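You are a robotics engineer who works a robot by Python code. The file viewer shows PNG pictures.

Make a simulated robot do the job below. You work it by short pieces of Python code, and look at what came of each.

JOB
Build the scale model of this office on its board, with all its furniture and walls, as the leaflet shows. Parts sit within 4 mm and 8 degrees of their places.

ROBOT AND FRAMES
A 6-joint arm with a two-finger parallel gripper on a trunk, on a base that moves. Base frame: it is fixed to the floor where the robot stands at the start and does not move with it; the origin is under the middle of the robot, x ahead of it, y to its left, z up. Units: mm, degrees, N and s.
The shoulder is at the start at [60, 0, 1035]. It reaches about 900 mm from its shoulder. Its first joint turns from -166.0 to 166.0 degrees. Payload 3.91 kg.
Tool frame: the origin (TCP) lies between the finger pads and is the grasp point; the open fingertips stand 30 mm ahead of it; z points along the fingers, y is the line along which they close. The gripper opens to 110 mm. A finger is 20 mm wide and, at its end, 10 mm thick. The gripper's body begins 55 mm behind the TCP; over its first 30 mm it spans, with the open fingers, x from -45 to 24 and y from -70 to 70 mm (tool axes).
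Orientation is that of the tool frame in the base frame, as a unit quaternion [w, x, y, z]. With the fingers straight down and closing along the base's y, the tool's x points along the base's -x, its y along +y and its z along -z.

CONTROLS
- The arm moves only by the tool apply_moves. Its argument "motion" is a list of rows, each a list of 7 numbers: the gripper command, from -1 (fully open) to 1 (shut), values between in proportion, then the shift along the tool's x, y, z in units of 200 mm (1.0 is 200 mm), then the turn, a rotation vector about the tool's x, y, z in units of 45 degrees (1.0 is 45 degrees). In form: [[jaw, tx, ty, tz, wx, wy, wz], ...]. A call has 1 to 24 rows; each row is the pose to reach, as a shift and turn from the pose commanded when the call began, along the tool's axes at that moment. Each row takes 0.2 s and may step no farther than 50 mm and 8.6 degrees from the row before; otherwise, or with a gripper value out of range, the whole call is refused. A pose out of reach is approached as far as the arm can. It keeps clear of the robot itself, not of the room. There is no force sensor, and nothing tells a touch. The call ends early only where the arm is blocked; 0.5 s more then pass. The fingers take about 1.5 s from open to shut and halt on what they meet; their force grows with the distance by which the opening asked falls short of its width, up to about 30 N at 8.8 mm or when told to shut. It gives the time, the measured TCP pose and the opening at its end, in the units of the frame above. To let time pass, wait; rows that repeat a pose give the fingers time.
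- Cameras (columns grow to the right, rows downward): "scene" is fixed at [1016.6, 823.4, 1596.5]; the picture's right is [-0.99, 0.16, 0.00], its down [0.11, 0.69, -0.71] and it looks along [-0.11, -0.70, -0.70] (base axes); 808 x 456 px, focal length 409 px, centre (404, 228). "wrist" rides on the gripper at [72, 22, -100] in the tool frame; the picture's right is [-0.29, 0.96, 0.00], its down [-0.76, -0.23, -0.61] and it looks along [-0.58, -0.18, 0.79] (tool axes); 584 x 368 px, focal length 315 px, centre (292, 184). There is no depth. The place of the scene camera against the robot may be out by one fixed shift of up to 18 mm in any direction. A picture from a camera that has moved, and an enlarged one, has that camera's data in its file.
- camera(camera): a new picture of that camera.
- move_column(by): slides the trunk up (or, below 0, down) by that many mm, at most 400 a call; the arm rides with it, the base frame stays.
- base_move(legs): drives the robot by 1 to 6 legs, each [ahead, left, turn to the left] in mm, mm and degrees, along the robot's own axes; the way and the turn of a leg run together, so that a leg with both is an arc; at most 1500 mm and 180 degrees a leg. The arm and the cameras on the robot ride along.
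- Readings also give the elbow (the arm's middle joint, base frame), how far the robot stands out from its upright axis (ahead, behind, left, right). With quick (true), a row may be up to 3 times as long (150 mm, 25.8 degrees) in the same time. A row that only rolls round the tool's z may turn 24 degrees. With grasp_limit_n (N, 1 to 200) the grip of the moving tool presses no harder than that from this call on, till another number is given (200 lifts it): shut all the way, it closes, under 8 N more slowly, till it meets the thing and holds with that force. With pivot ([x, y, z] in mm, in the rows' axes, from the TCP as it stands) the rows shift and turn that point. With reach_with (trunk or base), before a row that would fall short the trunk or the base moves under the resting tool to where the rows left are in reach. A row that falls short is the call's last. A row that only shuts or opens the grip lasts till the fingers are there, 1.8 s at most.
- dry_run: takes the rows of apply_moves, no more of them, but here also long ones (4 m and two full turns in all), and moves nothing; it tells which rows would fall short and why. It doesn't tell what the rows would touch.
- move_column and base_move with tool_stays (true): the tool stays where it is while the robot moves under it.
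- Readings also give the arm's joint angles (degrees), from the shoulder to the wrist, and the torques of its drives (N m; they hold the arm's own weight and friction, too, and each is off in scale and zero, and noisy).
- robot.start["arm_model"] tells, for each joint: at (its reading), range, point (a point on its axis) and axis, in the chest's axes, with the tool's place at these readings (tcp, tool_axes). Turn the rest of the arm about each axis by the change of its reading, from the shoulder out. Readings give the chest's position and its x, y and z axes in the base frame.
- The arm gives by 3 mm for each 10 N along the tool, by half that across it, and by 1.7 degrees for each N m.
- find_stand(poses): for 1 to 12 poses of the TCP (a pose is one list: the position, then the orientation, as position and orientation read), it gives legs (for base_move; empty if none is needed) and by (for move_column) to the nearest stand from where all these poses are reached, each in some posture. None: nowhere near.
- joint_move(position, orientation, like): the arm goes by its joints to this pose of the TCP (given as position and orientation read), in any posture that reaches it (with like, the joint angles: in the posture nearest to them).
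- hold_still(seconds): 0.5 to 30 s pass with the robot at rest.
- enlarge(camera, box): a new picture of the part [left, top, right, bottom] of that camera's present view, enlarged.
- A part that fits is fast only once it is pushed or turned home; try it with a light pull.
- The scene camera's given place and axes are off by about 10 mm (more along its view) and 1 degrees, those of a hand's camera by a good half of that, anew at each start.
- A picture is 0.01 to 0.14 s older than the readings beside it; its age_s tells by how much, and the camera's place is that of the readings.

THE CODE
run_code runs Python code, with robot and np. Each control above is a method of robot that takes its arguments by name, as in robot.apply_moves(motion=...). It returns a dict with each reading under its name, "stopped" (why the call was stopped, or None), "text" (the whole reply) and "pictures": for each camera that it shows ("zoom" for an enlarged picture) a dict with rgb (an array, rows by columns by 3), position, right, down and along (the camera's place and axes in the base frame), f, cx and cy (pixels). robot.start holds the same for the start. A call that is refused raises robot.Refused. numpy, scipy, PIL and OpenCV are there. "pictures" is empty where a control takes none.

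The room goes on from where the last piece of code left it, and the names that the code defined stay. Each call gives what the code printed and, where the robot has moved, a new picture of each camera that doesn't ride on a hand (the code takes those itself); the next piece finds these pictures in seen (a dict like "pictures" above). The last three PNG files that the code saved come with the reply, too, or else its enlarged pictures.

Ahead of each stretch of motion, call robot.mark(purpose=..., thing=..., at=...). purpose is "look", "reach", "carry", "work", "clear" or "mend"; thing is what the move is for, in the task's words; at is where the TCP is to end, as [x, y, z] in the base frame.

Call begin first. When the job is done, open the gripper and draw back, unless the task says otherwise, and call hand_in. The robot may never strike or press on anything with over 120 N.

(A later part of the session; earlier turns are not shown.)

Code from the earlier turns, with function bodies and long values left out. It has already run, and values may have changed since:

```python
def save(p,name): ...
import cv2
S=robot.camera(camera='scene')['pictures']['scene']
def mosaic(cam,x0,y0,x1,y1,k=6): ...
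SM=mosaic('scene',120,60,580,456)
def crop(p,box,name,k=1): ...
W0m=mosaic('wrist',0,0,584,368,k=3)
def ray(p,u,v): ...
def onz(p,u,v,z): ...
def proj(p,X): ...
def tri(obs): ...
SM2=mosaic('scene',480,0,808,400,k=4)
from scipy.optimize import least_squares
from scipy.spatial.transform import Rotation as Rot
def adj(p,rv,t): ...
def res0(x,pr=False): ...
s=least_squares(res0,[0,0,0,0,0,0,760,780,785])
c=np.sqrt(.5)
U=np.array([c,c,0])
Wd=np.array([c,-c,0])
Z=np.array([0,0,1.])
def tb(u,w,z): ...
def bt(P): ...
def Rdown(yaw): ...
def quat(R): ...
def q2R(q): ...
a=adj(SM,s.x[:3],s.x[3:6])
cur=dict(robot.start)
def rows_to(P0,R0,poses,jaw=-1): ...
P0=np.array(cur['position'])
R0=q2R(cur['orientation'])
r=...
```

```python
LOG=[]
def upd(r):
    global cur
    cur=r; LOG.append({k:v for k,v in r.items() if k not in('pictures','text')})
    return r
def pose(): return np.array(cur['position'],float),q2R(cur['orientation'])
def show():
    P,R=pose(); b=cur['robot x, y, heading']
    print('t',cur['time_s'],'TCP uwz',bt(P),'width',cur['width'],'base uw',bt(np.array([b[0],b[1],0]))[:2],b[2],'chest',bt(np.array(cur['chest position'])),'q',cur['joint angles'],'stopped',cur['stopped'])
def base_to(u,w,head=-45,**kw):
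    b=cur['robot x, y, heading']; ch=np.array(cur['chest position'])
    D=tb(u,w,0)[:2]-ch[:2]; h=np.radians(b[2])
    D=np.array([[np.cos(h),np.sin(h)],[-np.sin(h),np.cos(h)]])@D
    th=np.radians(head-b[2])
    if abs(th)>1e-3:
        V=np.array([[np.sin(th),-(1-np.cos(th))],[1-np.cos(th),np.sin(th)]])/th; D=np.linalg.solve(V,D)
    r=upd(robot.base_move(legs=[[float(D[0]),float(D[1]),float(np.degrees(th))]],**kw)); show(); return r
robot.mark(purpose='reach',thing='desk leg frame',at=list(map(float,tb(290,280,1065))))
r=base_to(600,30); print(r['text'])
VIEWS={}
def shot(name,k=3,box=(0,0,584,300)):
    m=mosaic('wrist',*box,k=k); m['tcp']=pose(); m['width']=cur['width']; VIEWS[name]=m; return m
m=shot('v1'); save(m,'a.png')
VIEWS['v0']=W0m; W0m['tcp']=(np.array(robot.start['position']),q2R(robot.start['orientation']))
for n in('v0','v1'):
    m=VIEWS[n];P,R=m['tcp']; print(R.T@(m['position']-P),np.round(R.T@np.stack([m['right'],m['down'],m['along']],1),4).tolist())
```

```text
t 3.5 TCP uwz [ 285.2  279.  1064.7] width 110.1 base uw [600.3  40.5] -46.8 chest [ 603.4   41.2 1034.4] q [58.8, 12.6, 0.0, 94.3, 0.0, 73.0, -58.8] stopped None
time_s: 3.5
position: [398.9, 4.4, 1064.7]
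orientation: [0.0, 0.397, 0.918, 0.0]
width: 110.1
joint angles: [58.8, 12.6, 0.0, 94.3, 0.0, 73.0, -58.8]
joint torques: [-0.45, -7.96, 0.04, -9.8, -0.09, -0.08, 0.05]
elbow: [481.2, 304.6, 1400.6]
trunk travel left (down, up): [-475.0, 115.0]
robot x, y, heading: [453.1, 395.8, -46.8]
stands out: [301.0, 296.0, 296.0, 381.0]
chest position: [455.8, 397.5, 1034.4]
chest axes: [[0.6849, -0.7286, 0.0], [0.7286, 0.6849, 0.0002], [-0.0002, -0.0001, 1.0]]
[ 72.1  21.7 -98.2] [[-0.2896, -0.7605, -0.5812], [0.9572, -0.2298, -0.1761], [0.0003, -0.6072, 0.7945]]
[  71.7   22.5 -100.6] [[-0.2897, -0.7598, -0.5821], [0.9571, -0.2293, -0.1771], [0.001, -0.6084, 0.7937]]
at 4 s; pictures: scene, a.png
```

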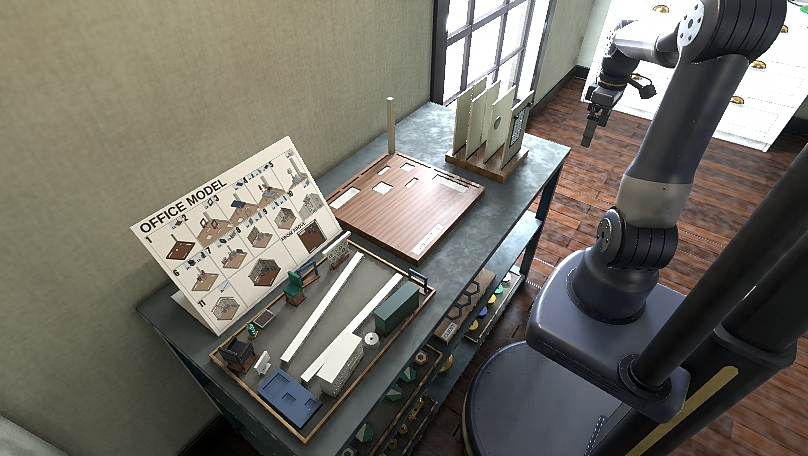

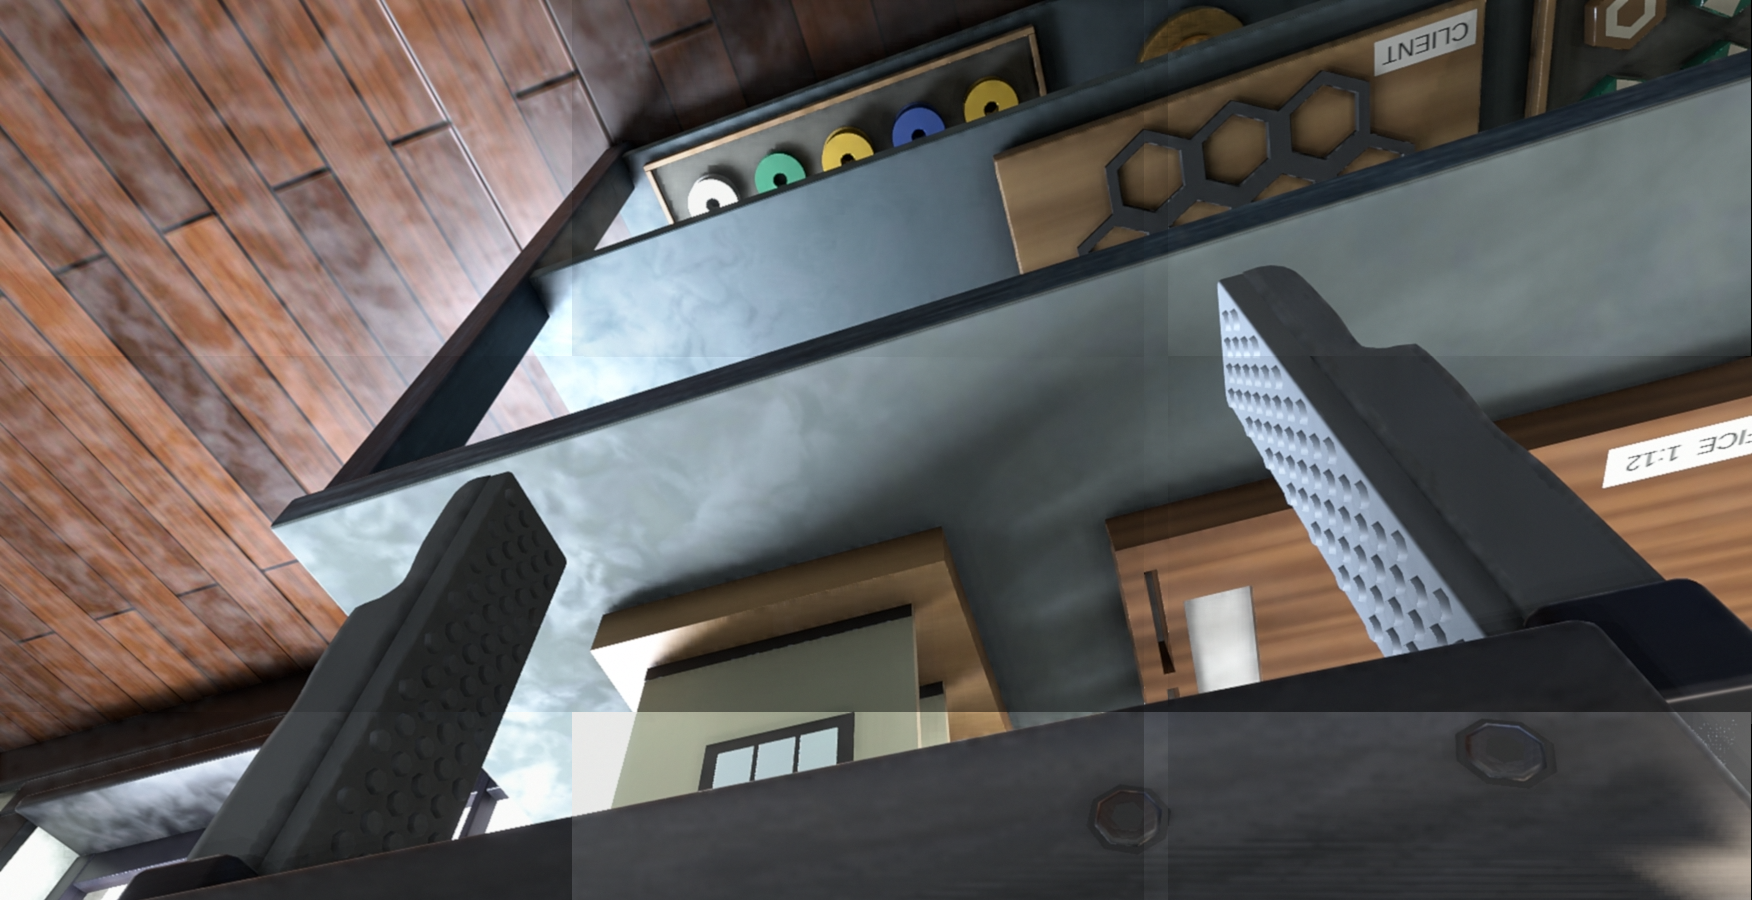

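```python
from scipy.spatial.transform import Slerp
CAMT=np.array([72.,22,-100])
def camR(m): return np.stack([m['right'],m['down'],m['along']],1)
RC0=VIEWS['v0']['tcp'][1].T@camR(VIEWS['v0'])
def orth(R): 
    u_,s_,v_=np.linalg.svd(R); return u_@v_
RC0=orth(RC0)
def meas():
    """best pose from the readings: TCP reading and camera place averaged"""
    p=robot.camera(camera='wrist')['pictures']['wrist']
    P,R=pose(); R2=orth(camR(p))@RC0.T; R=orth(R+R2)
    return (P+np.array(p['position'])-R@CAMT)/2,R
C=list(meas()); JAW=[-1.]
def jaw_of(w): return float(np.clip(1-2*w/110,-1,1))
def path(wps,v=45,a=8.0):
    """wps: list of (P,R[,width[,speed]]); rows through them from the commanded pose"""
    P,R=C; j=JAW[0]; out=[]
    for wp in wps:
        P1,R1=np.asarray(wp[0],float),wp[1]
        j1=j if len(wp)<3 or wp[2] is None else jaw_of(wp[2])
        vv=v if len(wp)<4 else wp[3]
        ang=np.degrees(Rot.from_matrix(R.T@R1).magnitude())
        n=int(max(1,np.ceil(np.linalg.norm(P1-P)/vv-1e-6),np.ceil(ang/a-1e-6)))
        sl=Slerp([0,1],Rot.from_matrix([R,R1]))
        for i in range(1,n+1): out.append((P+(P1-P)*i/n,sl(i/n).as_matrix(),j1))
        P,R,j=P1,R1,j1
    return out
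def mkrows(pts):
    P0,R0=C; rows=[]
    for P,R,j in pts:
        t=R0.T@(P-P0)/200; w=np.degrees(Rot.from_matrix(R0.T@R).as_rotvec())/45
        rows.append([float(j)]+list(map(float,t))+list(map(float,w)))
    return rows
def run(pts,quiet=False,**kw):
    nc=int(np.ceil(len(pts)/24)); per=int(np.ceil(len(pts)/nc))
    for i in range(0,len(pts),per):
        ch=pts[i:i+per]
        r=upd(robot.apply_moves(motion=mkrows(ch),**kw))
        C[0],C[1]=ch[-1][0].copy(),ch[-1][1].copy(); JAW[0]=ch[-1][2]
        P,R=pose()
        if r['stopped'] or np.linalg.norm(P-C[0])>8 or 'short' in r['text']:
            print('!!',r['text']); raise RuntimeError('move did not end as planned')
    if not quiet:
        show(); P,R=meas(); print('  meas-cmd uwz',bt(P-C[0]),'ang',np.round(bt(np.degrees(Rot.from_matrix(R@C[1].T).as_rotvec())),2).tolist())
    return r
def go(wps,v=45,a=8.0,**kw): return run(path(wps,v,a),**kw)
def dry(wps):
    pts=[(np.asarray(w[0],float),w[1],JAW[0]) for w in wps]
    return robot.dry_run(motion=mkrows(pts))['text']
def Rt(yaw=0,lean=0,side=0):
    """yaw: heading of tool -x from +w toward +u (deg); lean: tips forward (toward tool -x) about closing axis; side: about tool x"""
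    return Rdown(-45+yaw)@Rot.from_euler('y',-lean,degrees=True).as_matrix()@Rot.from_euler('x',side,degrees=True).as_matrix()
def mark(p,t,P): robot.mark(purpose=p,thing=t,at=[float(x) for x in P])
print(bt(Rt(0,20)[:,2]*100),bt(Rt(30,0)[:,0]*-100))
def shot(name,k=3,box=(0,0,584,300)):
    m=mosaic('wrist',*box,k=k); m['tcp']=meas(); m['cmd']=(C[0].copy(),C[1].copy()); m['width']=cur['width']; VIEWS[name]=m; return m
T=tb(510,620,1030)
mark('look','board',T)
print(dry([(T,Rt(0))]))
go([(T,Rt(0))])
m=shot('v2'); save(m,'a.png')
```

```text
[  0.   34.2 -94. ] [50.  86.6 -0. ]
every row is in reach
t 6.6 TCP uwz [ 510.5  619.4 1030.6] width 110.1 base uw [600.2  40.4] -46.8 chest [ 603.4   40.9 1034.5] q [8.2, 38.7, 0.0, 63.7, 0.0, 77.8, -10.0] stopped None
  meas-cmd uwz [ 0.6 -0.3  0.6] ang [0.2, 0.02, 0.05]
at 7 s; pictures: scene, a.png
```

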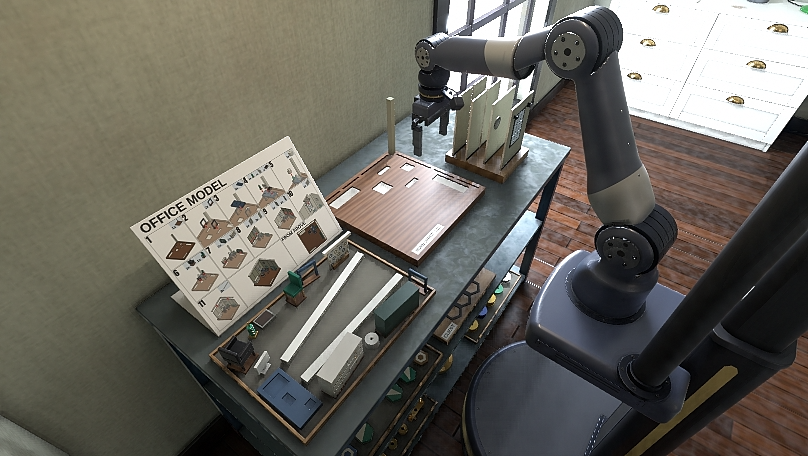

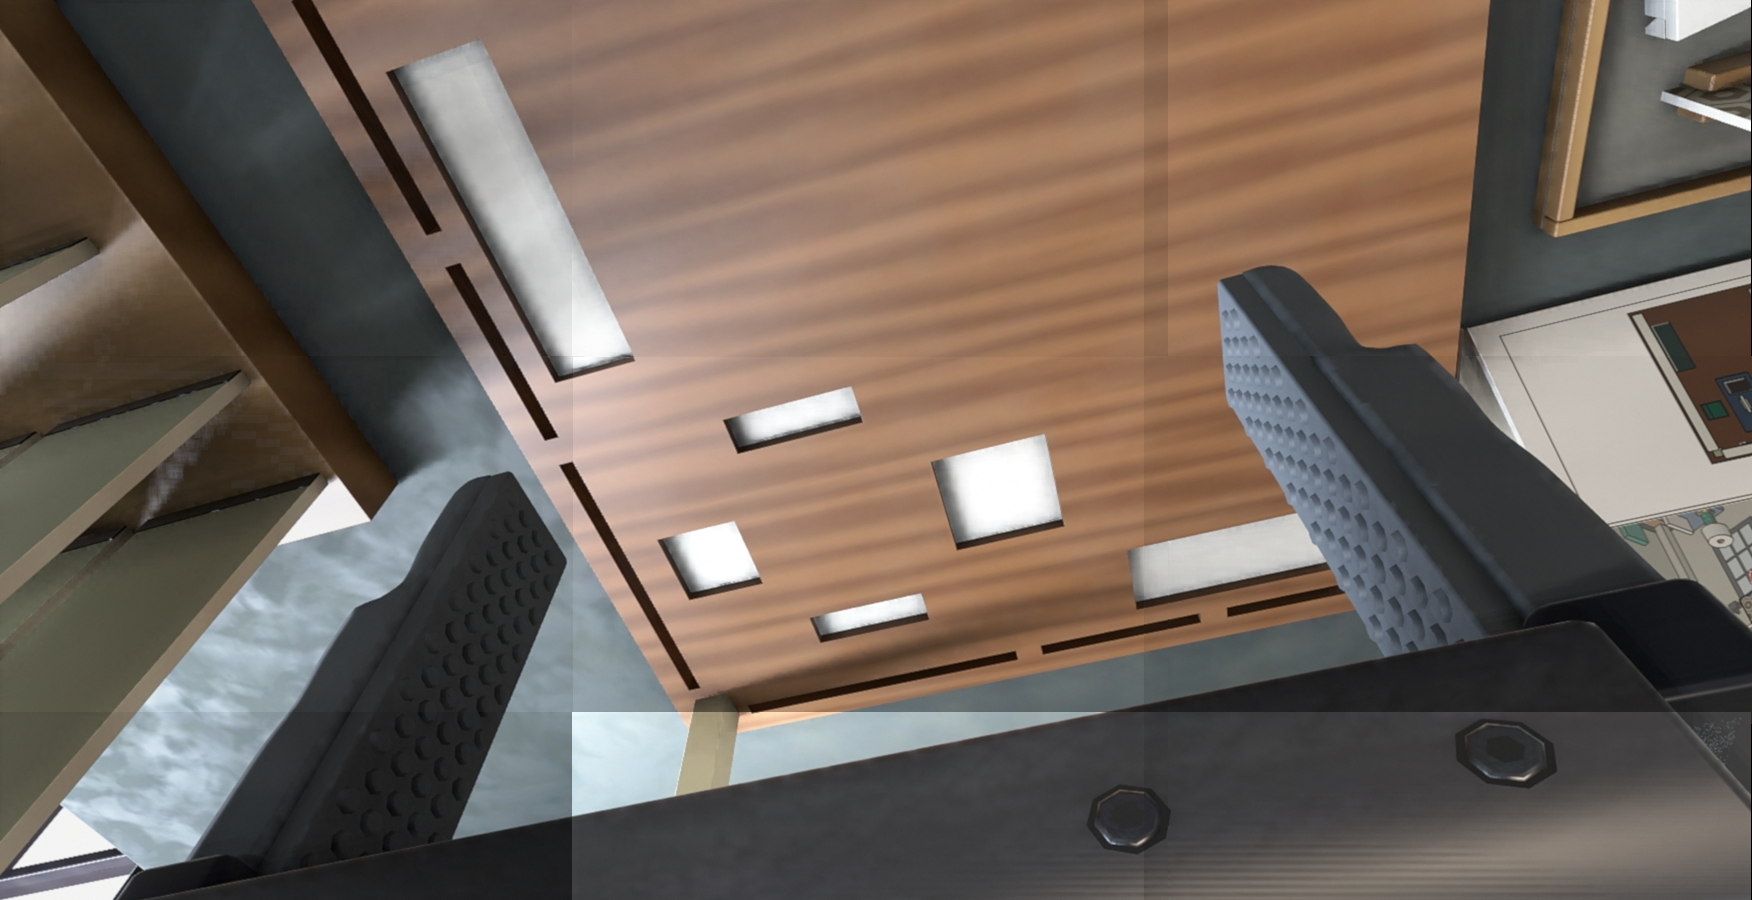

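```python
def zoom(cam,box):
    return robot.enlarge(camera=cam,box=[float(x) for x in box])['pictures']['zoom']
G2=zoom('scene',[365,90,499,165.7]); crop(G2,[200,0,650,456],'a.png',2)
F2=mosaic('wrist',130,70,470,230,k=5); save(F2,'b.png')
```

```text
at 7 s; pictures: a.png, b.png
```

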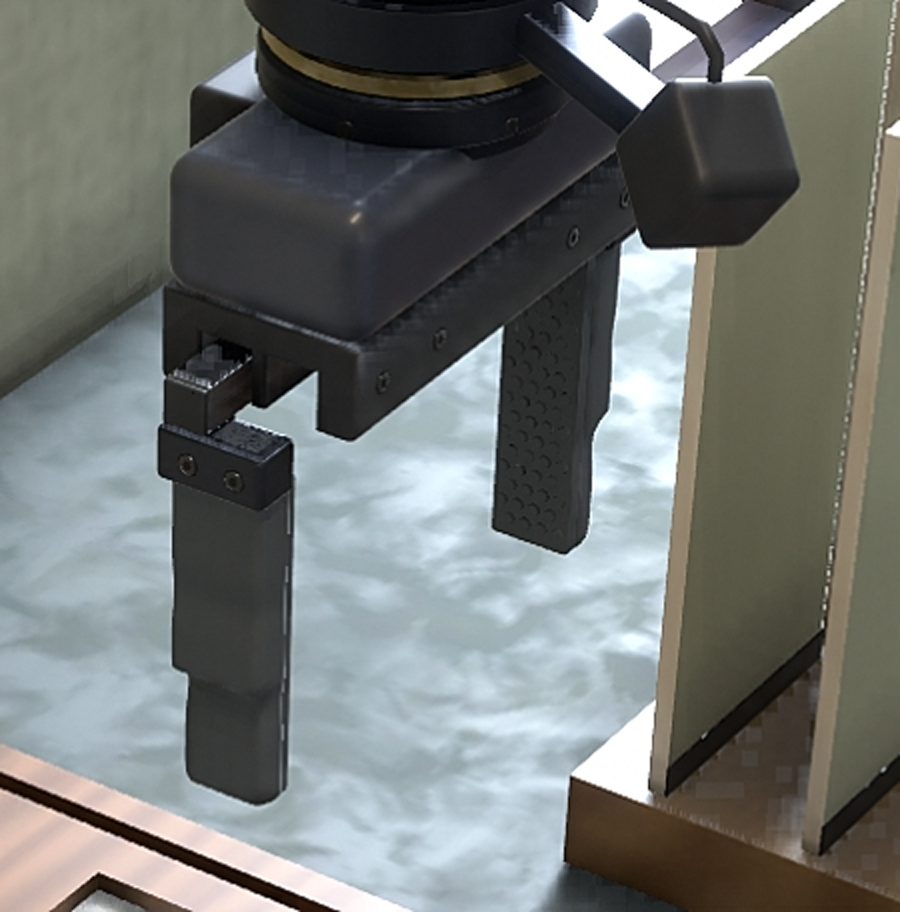

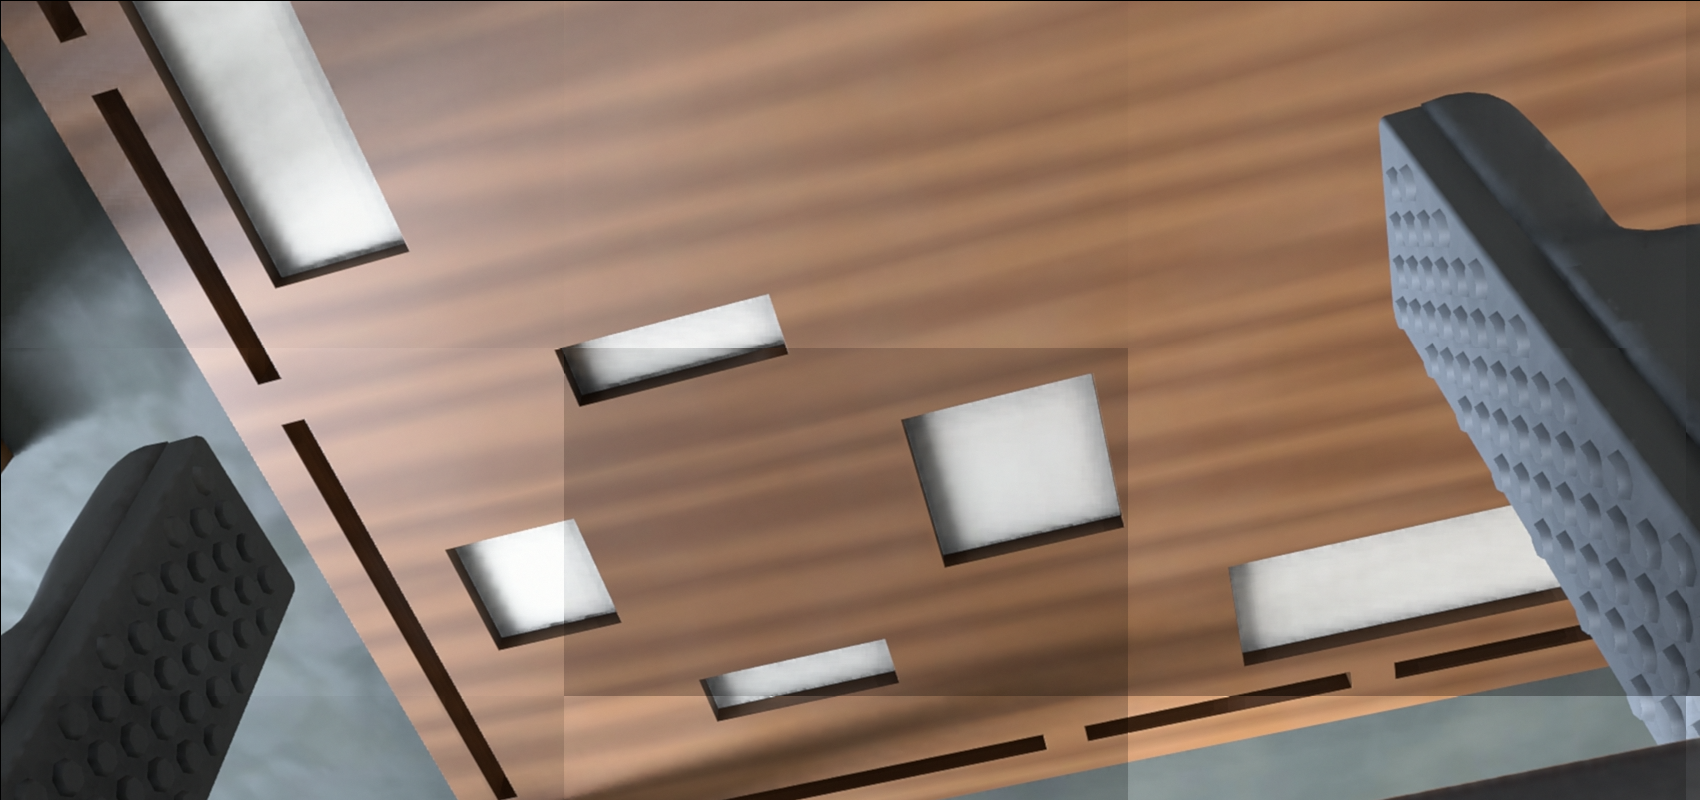

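```python
VIEWS['v0']['tcp']=((np.array(robot.start['position'])+W0m['position']-Rdown(0)@CAMT)/2,orth(camR(W0m))@RC0.T)
m=VIEWS['v1'];R_=orth(camR(m))@RC0.T; m['tcp']=((m['tcp'][0]+m['position']-R_@CAMT)/2,R_)
OBS=[] # (view or 'S', name, xn, yn, sigma(normalised))
def ob(view,p,name,u,v,sig=1.5): OBS.append((view,name,(u-p['cx'])/p['f'],(v-p['cy'])/p['f'],sig/p['f']))
def obB(n,u,v,sig=1.5): ob('S',SM,n,u+1200,v+50,sig)
def obA(n,u,v,sig=1.5): ob('S',SM,n,u+480,v+1000,sig)
def obV(view,n,u,v,sig=1.5): ob(view,VIEWS[view],n,u,v,sig)
# corner order: (us,ws),(ul,ws),(us,wl),(ul,wl)
pk={'sb':([(895,713),(862,746),(705,634),(671,666)],[(386,71),(481,41),(556,382),(635,360)]),
't2':([(592,664),(533,717),(567,653),(508,706)],[(723,420),(852,387),(738,453),(862,421)]),
't1':([(424,592),(363,641),(401,582),(340,630)],[(810,618),(921,594),(821,642),(928,618)]),
'ch':([(571,586),(531,619),(520,565),(479,597)],[(658,540),(735,521),(690,600),(762,582)]),
'ar':([(440,708),(383,756),(367,675),(310,722)],[(931,462),(1045,434),(957,549),(1064,525)]),
'dr':([(246,732),(102,844),(192,706),(48,817)],[(1127,550),None,(1136,609),None])}
for k,(a_,b_) in pk.items():
    for i in range(4):
        obB('b_%s%d'%(k,i),*a_[i])
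        if b_[i]: obV('v2','b_%s%d'%(k,i),*b_[i])
obV('v1','b_sb0',1184,601);obV('v1','b_sb1',1251,586)
obB('b_fr',995,716);obV('v1','b_fr',1114,550,2); obB('b_fl',588,1153)
obB('t_bfr',991,752,3);obV('v1','t_bfr',1105,520,2); obB('t_bfl',588,1195,3)
obB('r_fl',1103,648);obV('v1','r_fl',947,560,2);obV('v0','r_fl',1283,582,2)
obB('r_fr',1254,483);obV('v1','r_fr',591,651,2);obV('v0','r_fr',948,392,3)
obB('r_bl',752,517);obV('v2','r_bl',370,520,2)
obB('t_rfl',1097,693,2);obV('v1','t_rfl',941,527,2)
obB('t_rbl',750,557,2);obV('v2','t_rbl',398,485,3)
obV('v0','r_br',757,680,3)
ob('S',SM2,'t_T1',364,592,2);obV('v1','t_T1',272,526,2)
FOBS=[('W',None,F2,(1,1),1379,117,3),('W',None,F2,(-1,1),1395,325,3),('W',None,F2,(1,-1),203,433,3),('W',None,F2,(-1,-1),297,587,3),
      ('S','v2',G2,(-1,-1),200+492/2,530/2,1.2),('S','v2',G2,(1,-1),200+568/2,555/2,1.2),('S','v2',G2,(1,1),200+287/2,792/2,1.5)]
FOBS=[(a_,b_,s_,(u-p['cx'])/p['f'],(v-p['cy'])/p['f'],sg/p['f'],110.1) for a_,b_,p,s_,u,v,sg in FOBS]
RS0=orth(camR(S)); PS0=np.array(S['position'])
rv=lambda x:Rot.from_rotvec(np.radians(x)).as_matrix()
CAL={}
def BA(verbose=True):
    views=sorted({o[0] for o in OBS if o[0]!='S'}|{o[1] for o in FOBS if o[1]}); names=sorted({o[1] for o in OBS})
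    zi={'b_':0,'t_':1,'r_':2}
    X0=[]
    for n in names:
        oo=[o for o in OBS if o[1]==n]
        def mk(o):
            if o[0]=='S': P,R=PS0,RS0
            else: P,R=VIEWS[o[0]]['tcp']; P=P+R@CAMT; R=R@RC0
            return (dict(position=P,right=R[:,0],down=R[:,1],along=R[:,2],f=1,cx=0,cy=0),o[2],o[3])
        X0.append(onz(*mk(oo[0]),780) if (n[:2] in zi or len(oo)<2) else tri([mk(o) for o in oo])[0])
    nv=len(views)
    x0=np.concatenate([np.zeros(12),[785,757,787],[10,30,0],np.zeros(6*nv),np.ravel(X0)])
    def unpack(x):
        cs=(PS0+x[3:6],rv(x[:3])@RS0); cw=(CAMT+x[9:12],rv(x[6:9])@RC0)
        tv={v:(VIEWS[v]['tcp'][0]+x[18+6*i:21+6*i],rv(x[21+6*i:24+6*i])@VIEWS[v]['tcp'][1]) for i,v in enumerate(views)}
        X=dict(zip(names,x[18+6*nv:].reshape(-1,3))); return cs,cw,tv,X
    def pr(cam,X): d=cam[1].T@(X-cam[0]); return d[:2]/d[2]
    def f(x,rep=False):
        cs,cw,tv,X=unpack(x); r=[]
        cams={v:(P+R@cw[0],R@cw[1]) for v,(P,R) in tv.items()}; cams['S']=cs
        for v,n,a_,b_,sg in OBS:
            e=(pr(cams[v],X[n])-[a_,b_])/sg; r+=list(e)
            if rep and np.abs(e).max()>2: print('  out',v,n,e)
        for k,v,s_,a_,b_,sg,wd in FOBS:
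            q=np.array([s_[0]*x[15],s_[1]*(wd/2+x[17]),x[16]])
            e=((pr(cw,q) if k=='W' else pr(cs,tv[v][0]+tv[v][1]@q))-[a_,b_])/sg; r+=list(e)
            if rep: print('  fing',k,s_,e)
        for n in names:
            if n[:2] in zi: r.append((X[n][2]-x[12+zi[n[:2]]])/0.05)
        r+=list(x[:3]/1)+list(x[3:6]/12)+list(x[6:9]/0.6)+list(x[9:12]/5)
        r+=[(x[15]-10)/1,(x[16]-30)/0.4,x[17]/0.5]
        for i in range(nv): r+=list(x[18+6*i:21+6*i]/0.7)+list(x[21+6*i:24+6*i]/0.06)
        return np.array(r)
    s=least_squares(f,x0,loss='soft_l1',f_scale=2); x=s.x
    cs,cw,tv,X=unpack(x); CAL.update(cs=cs,cw=cw,tv=tv,X=X,zb=x[12],zt=x[13],zr=x[14])
    sd=np.sqrt(np.diag(np.linalg.inv(s.jac.T@s.jac)))
    if verbose:
        f(x,True); print('cost',s.cost,len(s.fun)-len(x))
        for nm,sl in dict(srot=slice(0,3),spos=slice(3,6),wrot=slice(6,9),wpos=slice(9,12),z=slice(12,15),fing=slice(15,18)).items(): print(nm,np.round(x[sl],2).tolist(),np.round(sd[sl],2).tolist())
        for i,v in enumerate(views): print(v,np.round(x[18+6*i:24+6*i],2).tolist())
BA()
for n,X in CAL['X'].items(): print(n,bt(X))
```

```text
out v0 r_fr [0.2 6.8]
  fing W (1, 1) [0.  0.5]
  fing W (-1, 1) [ 0.  -1.3]
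  fing W (1, -1) [-0.5 -0.1]
  fing W (-1, -1) [0.9 0.5]
  fing S (-1, -1) [-0.4 -0.2]
  fing S (1, -1) [-0.2  0.8]
  fing S (1, 1) [ 0.9 -1.1]
cost 24.808492953155188 79
srot [-0.49, -0.07, -0.23] [0.23, 0.14, 0.15]
spos [1.85, -1.52, -8.62] [3.54, 4.19, 4.49]
wrot [0.35, -0.19, -0.31] [0.22, 0.2, 0.12]
wpos [0.51, 2.96, 1.19] [0.73, 0.68, 1.21]
z [788.21, 762.02, 789.2] [1.52, 1.91, 1.61]
fing [10.04, 29.98, 0.8] [0.18, 0.4, 0.45]
v0 [0.39, 0.03, 0.18, -0.0, -0.01, 0.01]
v1 [-0.45, -0.06, -0.21, 0.01, 0.01, -0.02]
v2 [0.05, 0.03, 0.05, -0.01, -0.0, -0.0]
b_ar0 [495.4 758.6 788.2]
b_ar1 [544.2 758.7 788.2]
b_ar2 [495.2 807.  788.2]
b_ar3 [544.  807.  788.2]
b_ch0 [366.5 764.2 788.2]
b_ch1 [404.1 764.3 788.2]
b_ch2 [366.2 800.2 788.2]
b_ch3 [403.4 800.2 788.2]
b_dr0 [569.2 828.9 788.2]
b_dr1 [678.3 830.3 788.2]
b_dr2 [568.9 865.8 788.2]
b_dr3 [678.7 866.  788.2]
b_fl [707.1 521.6 788.2]
b_fr [332.9 518.6 788.2]
b_sb0 [361.4 562.3 788.2]
b_sb1 [395.7 563.2 788.2]
b_sb2 [360.5 679.9 788.2]
b_sb3 [395.1 679.9 788.2]
b_t10 [417.5 827.7 788.2]
b_t11 [472.7 827.8 788.2]
b_t12 [417.5 843.9 788.2]
b_t13 [472.1 843.7 788.2]
b_t20 [418.2 714.9 788.2]
b_t21 [473.7 715.1 788.2]
b_t22 [418.2 731.4 788.2]
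b_t23 [473.2 731.1 788.2]
r_bl [249.6 717.4 789.2]
r_br [ 43.9 693.1 789.2]
r_fl [250.4 497.9 789.2]
r_fr [ 50.  496.5 789.2]
t_T1 [-85.6 386.1 762. ]
t_bfl [708.  520.3 762. ]
t_bfr [332.4 518.3 762. ]
t_rbl [250.8 716.8 762. ]
t_rfl [250.5 495.8 762. ]
at 7 s; pictures: none, as the robot has not moved
```

```python
def cal(p,view=None):
    """picture with calibrated camera"""
    q=dict(p)
    if np.linalg.norm(np.array(p['position'])-PS0)<1: P,R=CAL['cs']
    else:
        Pt,Rt_=CAL['tv'][view] if view in CAL['tv'] else p['tcp']
        P,R=Pt+Rt_@CAL['cw'][0],Rt_@CAL['cw'][1]
    q['position']=P;q['right'],q['down'],q['along']=R.T; return q
V=lambda n:cal(VIEWS[n],n)
crop(VIEWS['v1'],[480,80,800,330],'a.png',3)
crop(SM2,[60,820,330,1220],'b.png',3)
print(bt(onz(V('v1'),612,146,0)),bt(onz(cal(SM2),183,1128,0)))
for u,v in [(272,526),(700,398),(1200,245),(1750,80)]: print(bt(onz(V('v1'),u,v,762)))
print(bt(onz(cal(SM),905+480,2340,762)))
```

```text
[-82.3 393.8   0. ] [-68.9 389.1  -0. ]
[-85.8 386.  762. ]
[161.6 387.  762. ]
[396.6 386.5 762. ]
[605.1 387.4 762. ]
[1148.1  372.8  762. ]
at 7 s; pictures: a.png, b.png
```

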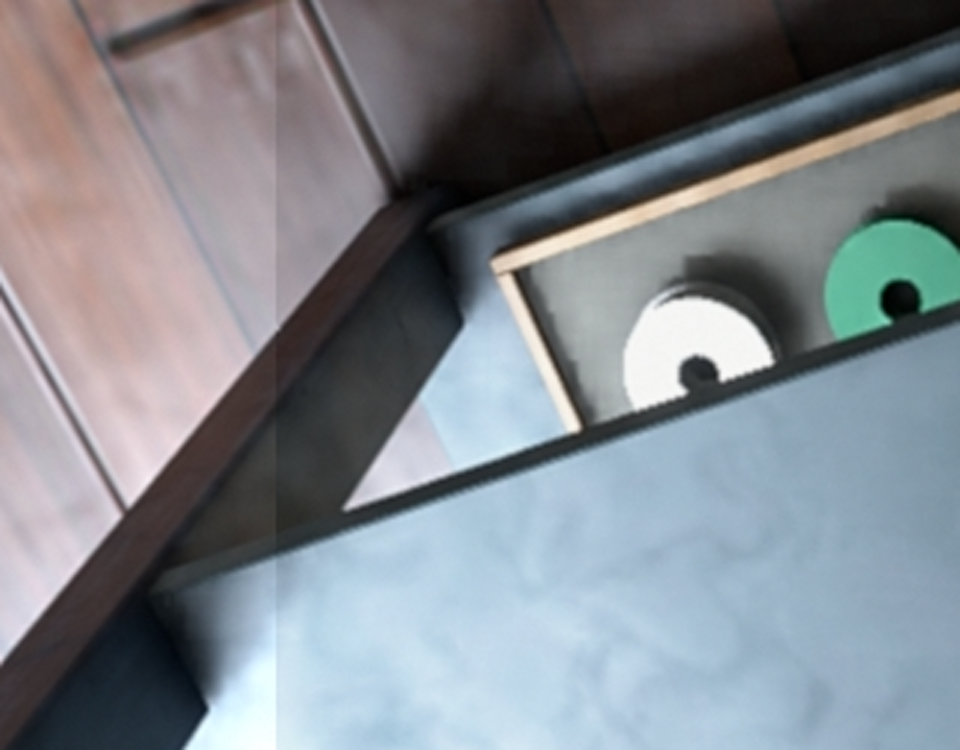

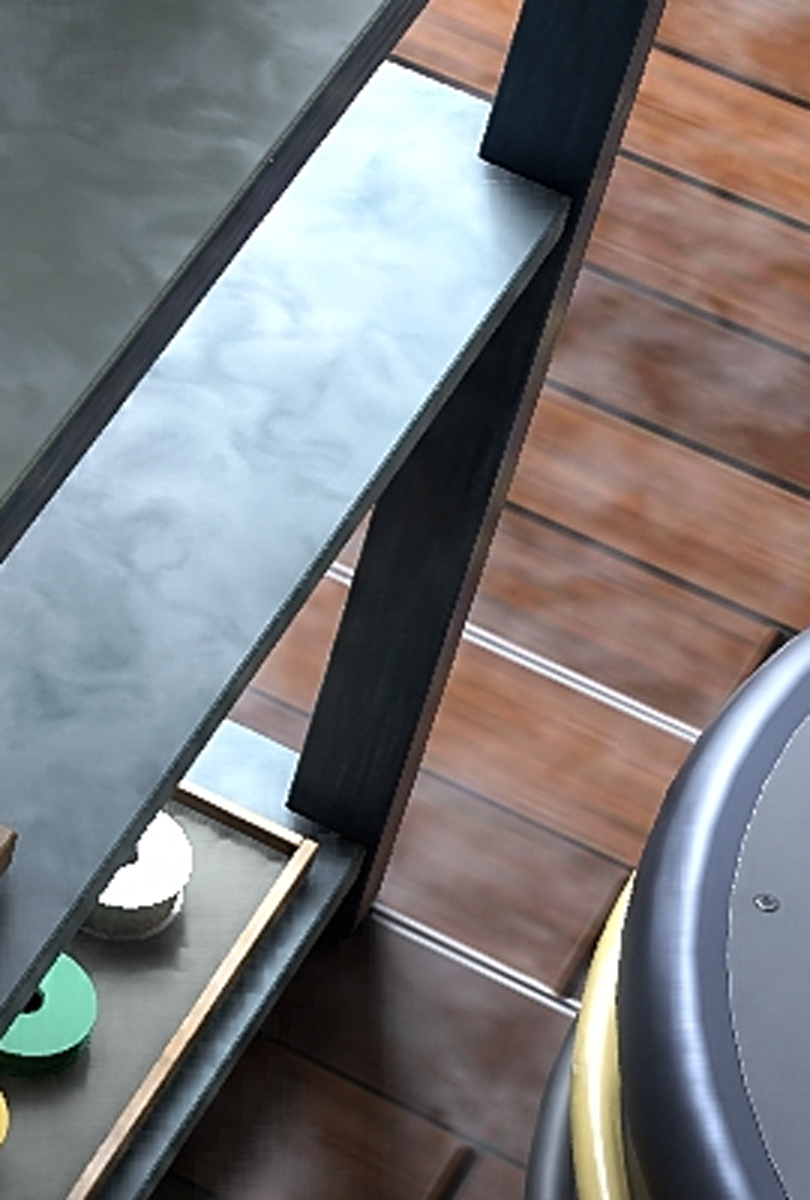

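```python
print(bt(tri([(V('v1'),480+428/3,80+228/3),(cal(SM2),60+364/3,820+850/3)])[0]),bt(tri([(V('v1'),480+148/3,80+592/3),(cal(SM2),60+570/3,820+200/3)])[0]))
def sub(p,box,k=1):
    x0,y0,x1,y1=[int(v) for v in box]
    q=dict(p); im=p['rgb'][y0:y1,x0:x1]
    q['rgb']=cv2.resize(im,None,fx=k,fy=k,interpolation=cv2.INTER_CUBIC) if k!=1 else im
    q['f']=p['f']*k;q['cx']=(p['cx']-x0)*k;q['cy']=(p['cy']-y0)*k; return q
def sview(X,half=(110,110),k=3):
    """scene picture, six times enlarged, round the 3D point X"""
    u,v=proj(cal(S),X); u0=float(np.clip(u-67.33,0,808-134.67)); v0=float(np.clip(v-38,0,456-76))
    p=zoom('scene',[u0,v0,u0+134.666,v0+76]); uu,vv=proj(cal(p),X)
    return cal(sub(p,[max(0,uu-half[0]),max(0,vv-half[1]),min(808,uu+half[0]),min(456,vv+half[1])],k))
Sc=cal(SM)
sa=sview(onz(Sc,1310+480,330+1000,795),k=4); save(sa,'a.png')
sb=sview(onz(Sc,640+480,300+1000,795),(150,130),k=3); save(sb,'b.png')
```

```text
[-58.4 398.4  51.7] [-57.2 398.4 409.8]
at 7 s; pictures: a.png, b.png
```

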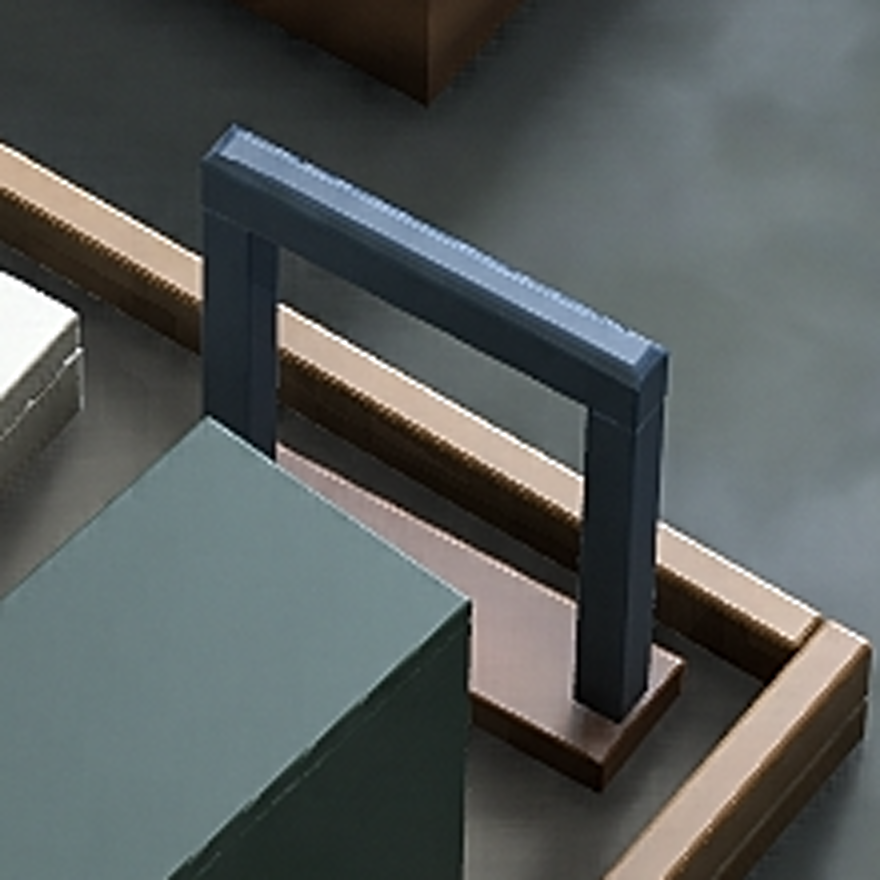

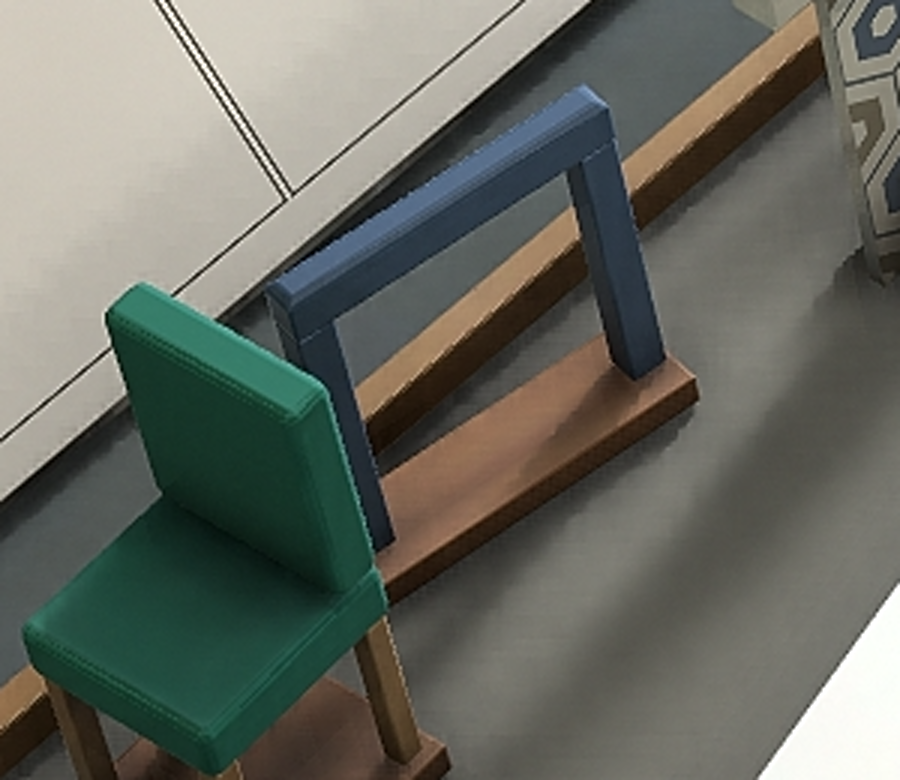

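```python
def height(p,bot,top,zb):
    B=onz(p,*bot,zb); o,d=ray(p,*top)
    t=((B-o)[:2]@d[:2])/(d[:2]@d[:2]); X=o+t*d; return bt(B),bt(X)
ZF=765.
print(height(sa,(600,793),(601,763),ZF))
print(height(sa,(620,722),(637,385),ZF+4))
for q in [(601,763),(686,662)]: print('base',bt(onz(sa,*q,ZF+4)))
zt_=height(sa,(620,722),(637,385),ZF+4)[1][2]
for q in [(637,385),(670,350),(200,160),(235,124)]: print('top',bt(onz(sa,*q,zt_)))
for q in [(288,308),(268,288),(608,105),(587,83)]: print('topB',bt(onz(sb,*q,zt_)))
print(height(sb,(637,380),(590,120),ZF+4))
print(height(sa,(864,738),(870,648),762))
def pts(p,qs,z,lab=''): 
    o=np.array([bt(onz(p,u,v,z)) for u,v in qs]); print(lab,o.round(1).tolist()); return o
A_=lambda u,v:(u+480,v+1000)
print('sideboard',height(Sc,A_(1116,672),A_(1106,561),ZF))
print('dresser',height(Sc,A_(816,1039),A_(790,938),ZF))
print('chair',height(Sc,A_(578,486),A_(561,425),ZF))
print('blind',height(Sc,A_(784,262),A_(764,168),ZF))
print('cornice',height(Sc,A_(534,833),A_(530,811),ZF))
print('desk',height(Sc,A_(610,1222),A_(604,1209),ZF))
```

```text
(array([777.1, 453.1, 765. ]), array([777.2, 453.1, 770.1]))
(array([771. , 454.8, 769. ]), array([771.1, 455. , 823.9]))
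base [776.5 453.6 769. ]
base [760.6 453.5 769. ]
top [771.1 455.  823.9]
top [765.5 454.8 823.9]
top [772.5 507.  823.9]
top [766.5 506.8 823.9]
topB [932.9 721.1 823.9]
topB [932.  725.9 823.9]
topB [881.7 711.7 823.9]
topB [880.5 717.  823.9]
(array([887. , 712.5, 769. ]), array([885.4, 711.4, 824.4]))
(array([753.5, 435.8, 762. ]), array([753.6, 435.9, 777.2]))
sideboard (array([926.3, 459.7, 765. ]), array([927. , 460.5, 839.5]))
dresser (array([1095.2,  457.6,  765. ]), array([1094.7,  457.3,  839.1]))
chair (array([984.9, 686.8, 765. ]), array([984.2, 686.3, 805.3]))
blind (array([850.5, 699.6, 765. ]), array([851., 700., 826.]))
cornice (array([1098.8,  590.1,  765. ]), array([1097.4,  589.5,  779.6]))
desk (array([1177. ,  471.4,  765. ]), array([1177. ,  471.4,  775.9]))
at 7 s; pictures: none, as the robot has not moved
```

```python
def sync():
    P,R=meas(); C[0],C[1]=P,R
mark('reach','desk leg frame',tb(745,490,915))
base_to(660,80); sync()
RA=Rt(91,17)
T=tb(740,490,915)
print(dry([(T,RA)]))
go([(T,RA,75)])
m=shot('v3'); save(m,'a.png')
```

```text
t 7.9 TCP uwz [ 585.3  660.2 1030.9] width 110.1 base uw [660.7  75.8] -45.0 chest [ 659.4   81.1 1034.8] q [8.2, 38.7, 0.0, 63.6, -0.1, 77.9, -10.0] stopped None
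every row is in reach
t 11.3 TCP uwz [740.4 489.2 914.5] width 75.2 base uw [660.7  75.8] -45.0 chest [ 659.5   80.7 1034.8] q [-3.5, 26.8, 0.0, 109.0, 23.5, 46.0, -104.3] stopped None
  meas-cmd uwz [ 0.8 -1.5 -1. ] ang [0.07, -0.33, 0.11]
at 11 s; pictures: scene, a.png
```

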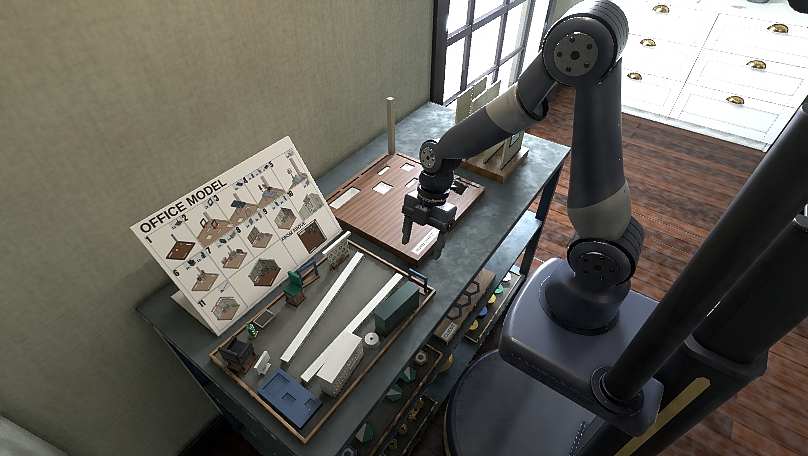

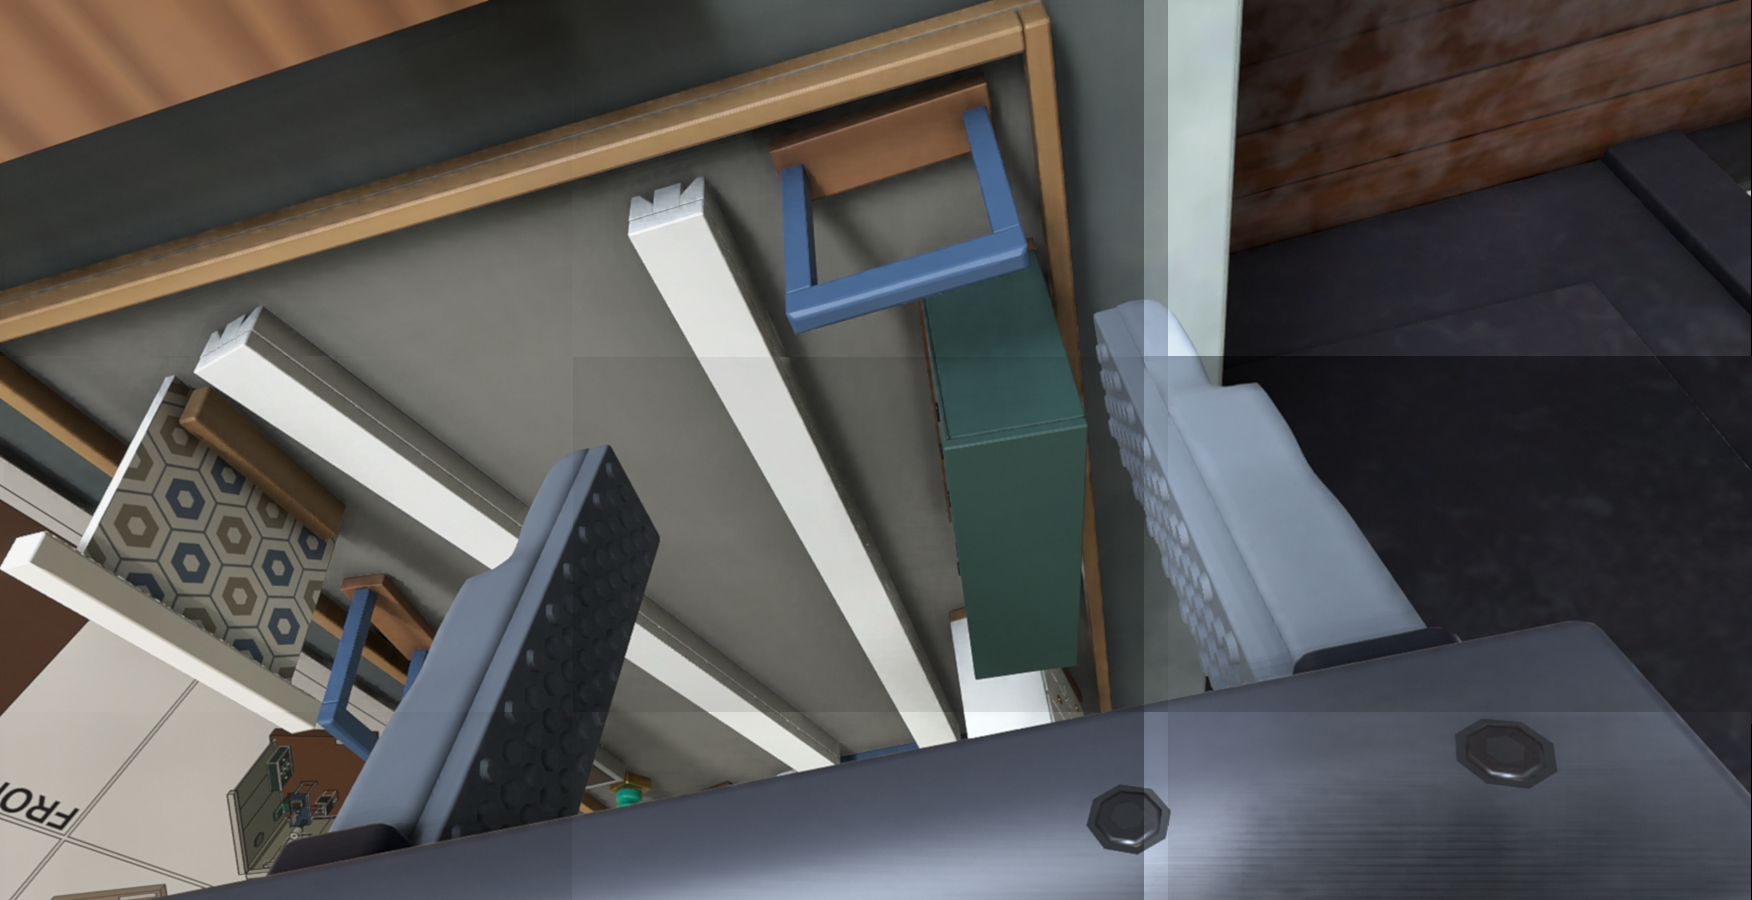

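```python
for n,a_,b_ in [('c1a',(628,234),(1184,277)),('c1b',(705,216),(1219,297)),('c2a',(194,372),(944,152)),('c2b',(245,346),(983,164)),
  ('sb2',(947,449),(1254,324)),('sb0',(1086,428),(1317,371)),('sb3',(976,679),(1041,513)),('sb1',(1075,665),(1106,561))]:
    obV('v3','x'+n,*a_,2); obA('x'+n,*b_,1.5)
obV('v3','xtA',987,86,2); ob('S',sa,'xtA',686,662,5)
def fob(p,s_,u,v,sg,wd,view=None): FOBS.append(('S' if view else 'W',view,s_,(u-p['cx'])/p['f'],(v-p['cy'])/p['f'],sg/p['f'],wd))
m=VIEWS['v3']; fob(m,(1,1),1093,313,2,75.2);fob(m,(1,-1),609,444,2,75.2);fob(m,(-1,-1),661,538,2,75.2)
G3=zoom('scene',[360,195,494.66,271]); g3=sub(G3,[200,60,600,420],2); save(g3,'a.png')
BA()
for n,X in CAL['X'].items():
    if n[0]=='x' or n[:3] in('b_t','b_f'): print(n,bt(X))
w3=zoom('wrist',[245,15,370,115]); w3['tcp']=VIEWS['v3']['tcp']; save(w3,'b.png')
```

```text
out v0 r_fr [0.1 7. ]
  fing W (1, 1) [-0.   0.3]
  fing W (-1, 1) [-0.1 -1.9]
  fing W (1, -1) [-0.6 -0.1]
  fing W (-1, -1) [0.7 0.2]
  fing S (-1, -1) [-0.2 -0. ]
  fing S (1, -1) [-0.2  0.8]
  fing S (1, 1) [ 1.  -1.1]
  fing W (1, 1) [0.1 0.4]
  fing W (1, -1) [-0.  -0.3]
  fing W (-1, -1) [0.3 1. ]
cost 27.229885555345454 94
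srot [-0.57, -0.15, -0.24] [0.19, 0.11, 0.11]
spos [1.08, -1.51, -9.65] [2.47, 3.47, 4.17]
wrot [0.34, -0.3, -0.28] [0.19, 0.16, 0.11]
wpos [0.56, 2.95, 1.47] [0.61, 0.56, 0.93]
z [788.72, 762.33, 789.57] [1.41, 1.86, 1.51]
fing [9.97, 29.98, 0.74] [0.15, 0.4, 0.3]
v0 [0.37, 0.0, 0.16, -0.0, -0.01, 0.01]
v1 [-0.29, 0.05, -0.24, 0.01, 0.01, -0.01]
v2 [0.05, -0.2, 0.24, -0.01, 0.0, -0.01]
v3 [-0.13, 0.15, -0.13, 0.01, 0.01, -0.01]
b_fl [707.1 522.1 788.7]
b_fr [333.1 519.2 788.7]
b_t10 [417.2 828.4 788.7]
b_t11 [472.3 828.5 788.7]
b_t12 [417.2 844.6 788.7]
b_t13 [471.8 844.4 788.7]
b_t20 [418.1 715.5 788.7]
b_t21 [473.5 715.7 788.7]
b_t22 [418.1 731.9 788.7]
b_t23 [473.  731.7 788.7]
xc1a [767.5 544.8 782.8]
xc1b [768.4 525.2 783.5]
xc2a [771.1 674.4 782.6]
xc2b [767.4 654.7 783.5]
xsb0 [812.8 447.6 838.8]
xsb1 [926.5 460.9 839.3]
xsb2 [808.4 479.9 839.3]
xsb3 [923.8 493.1 838.7]
xtA [763.  452.8 773. ]
at 11 s; pictures: a.png, b.png
```

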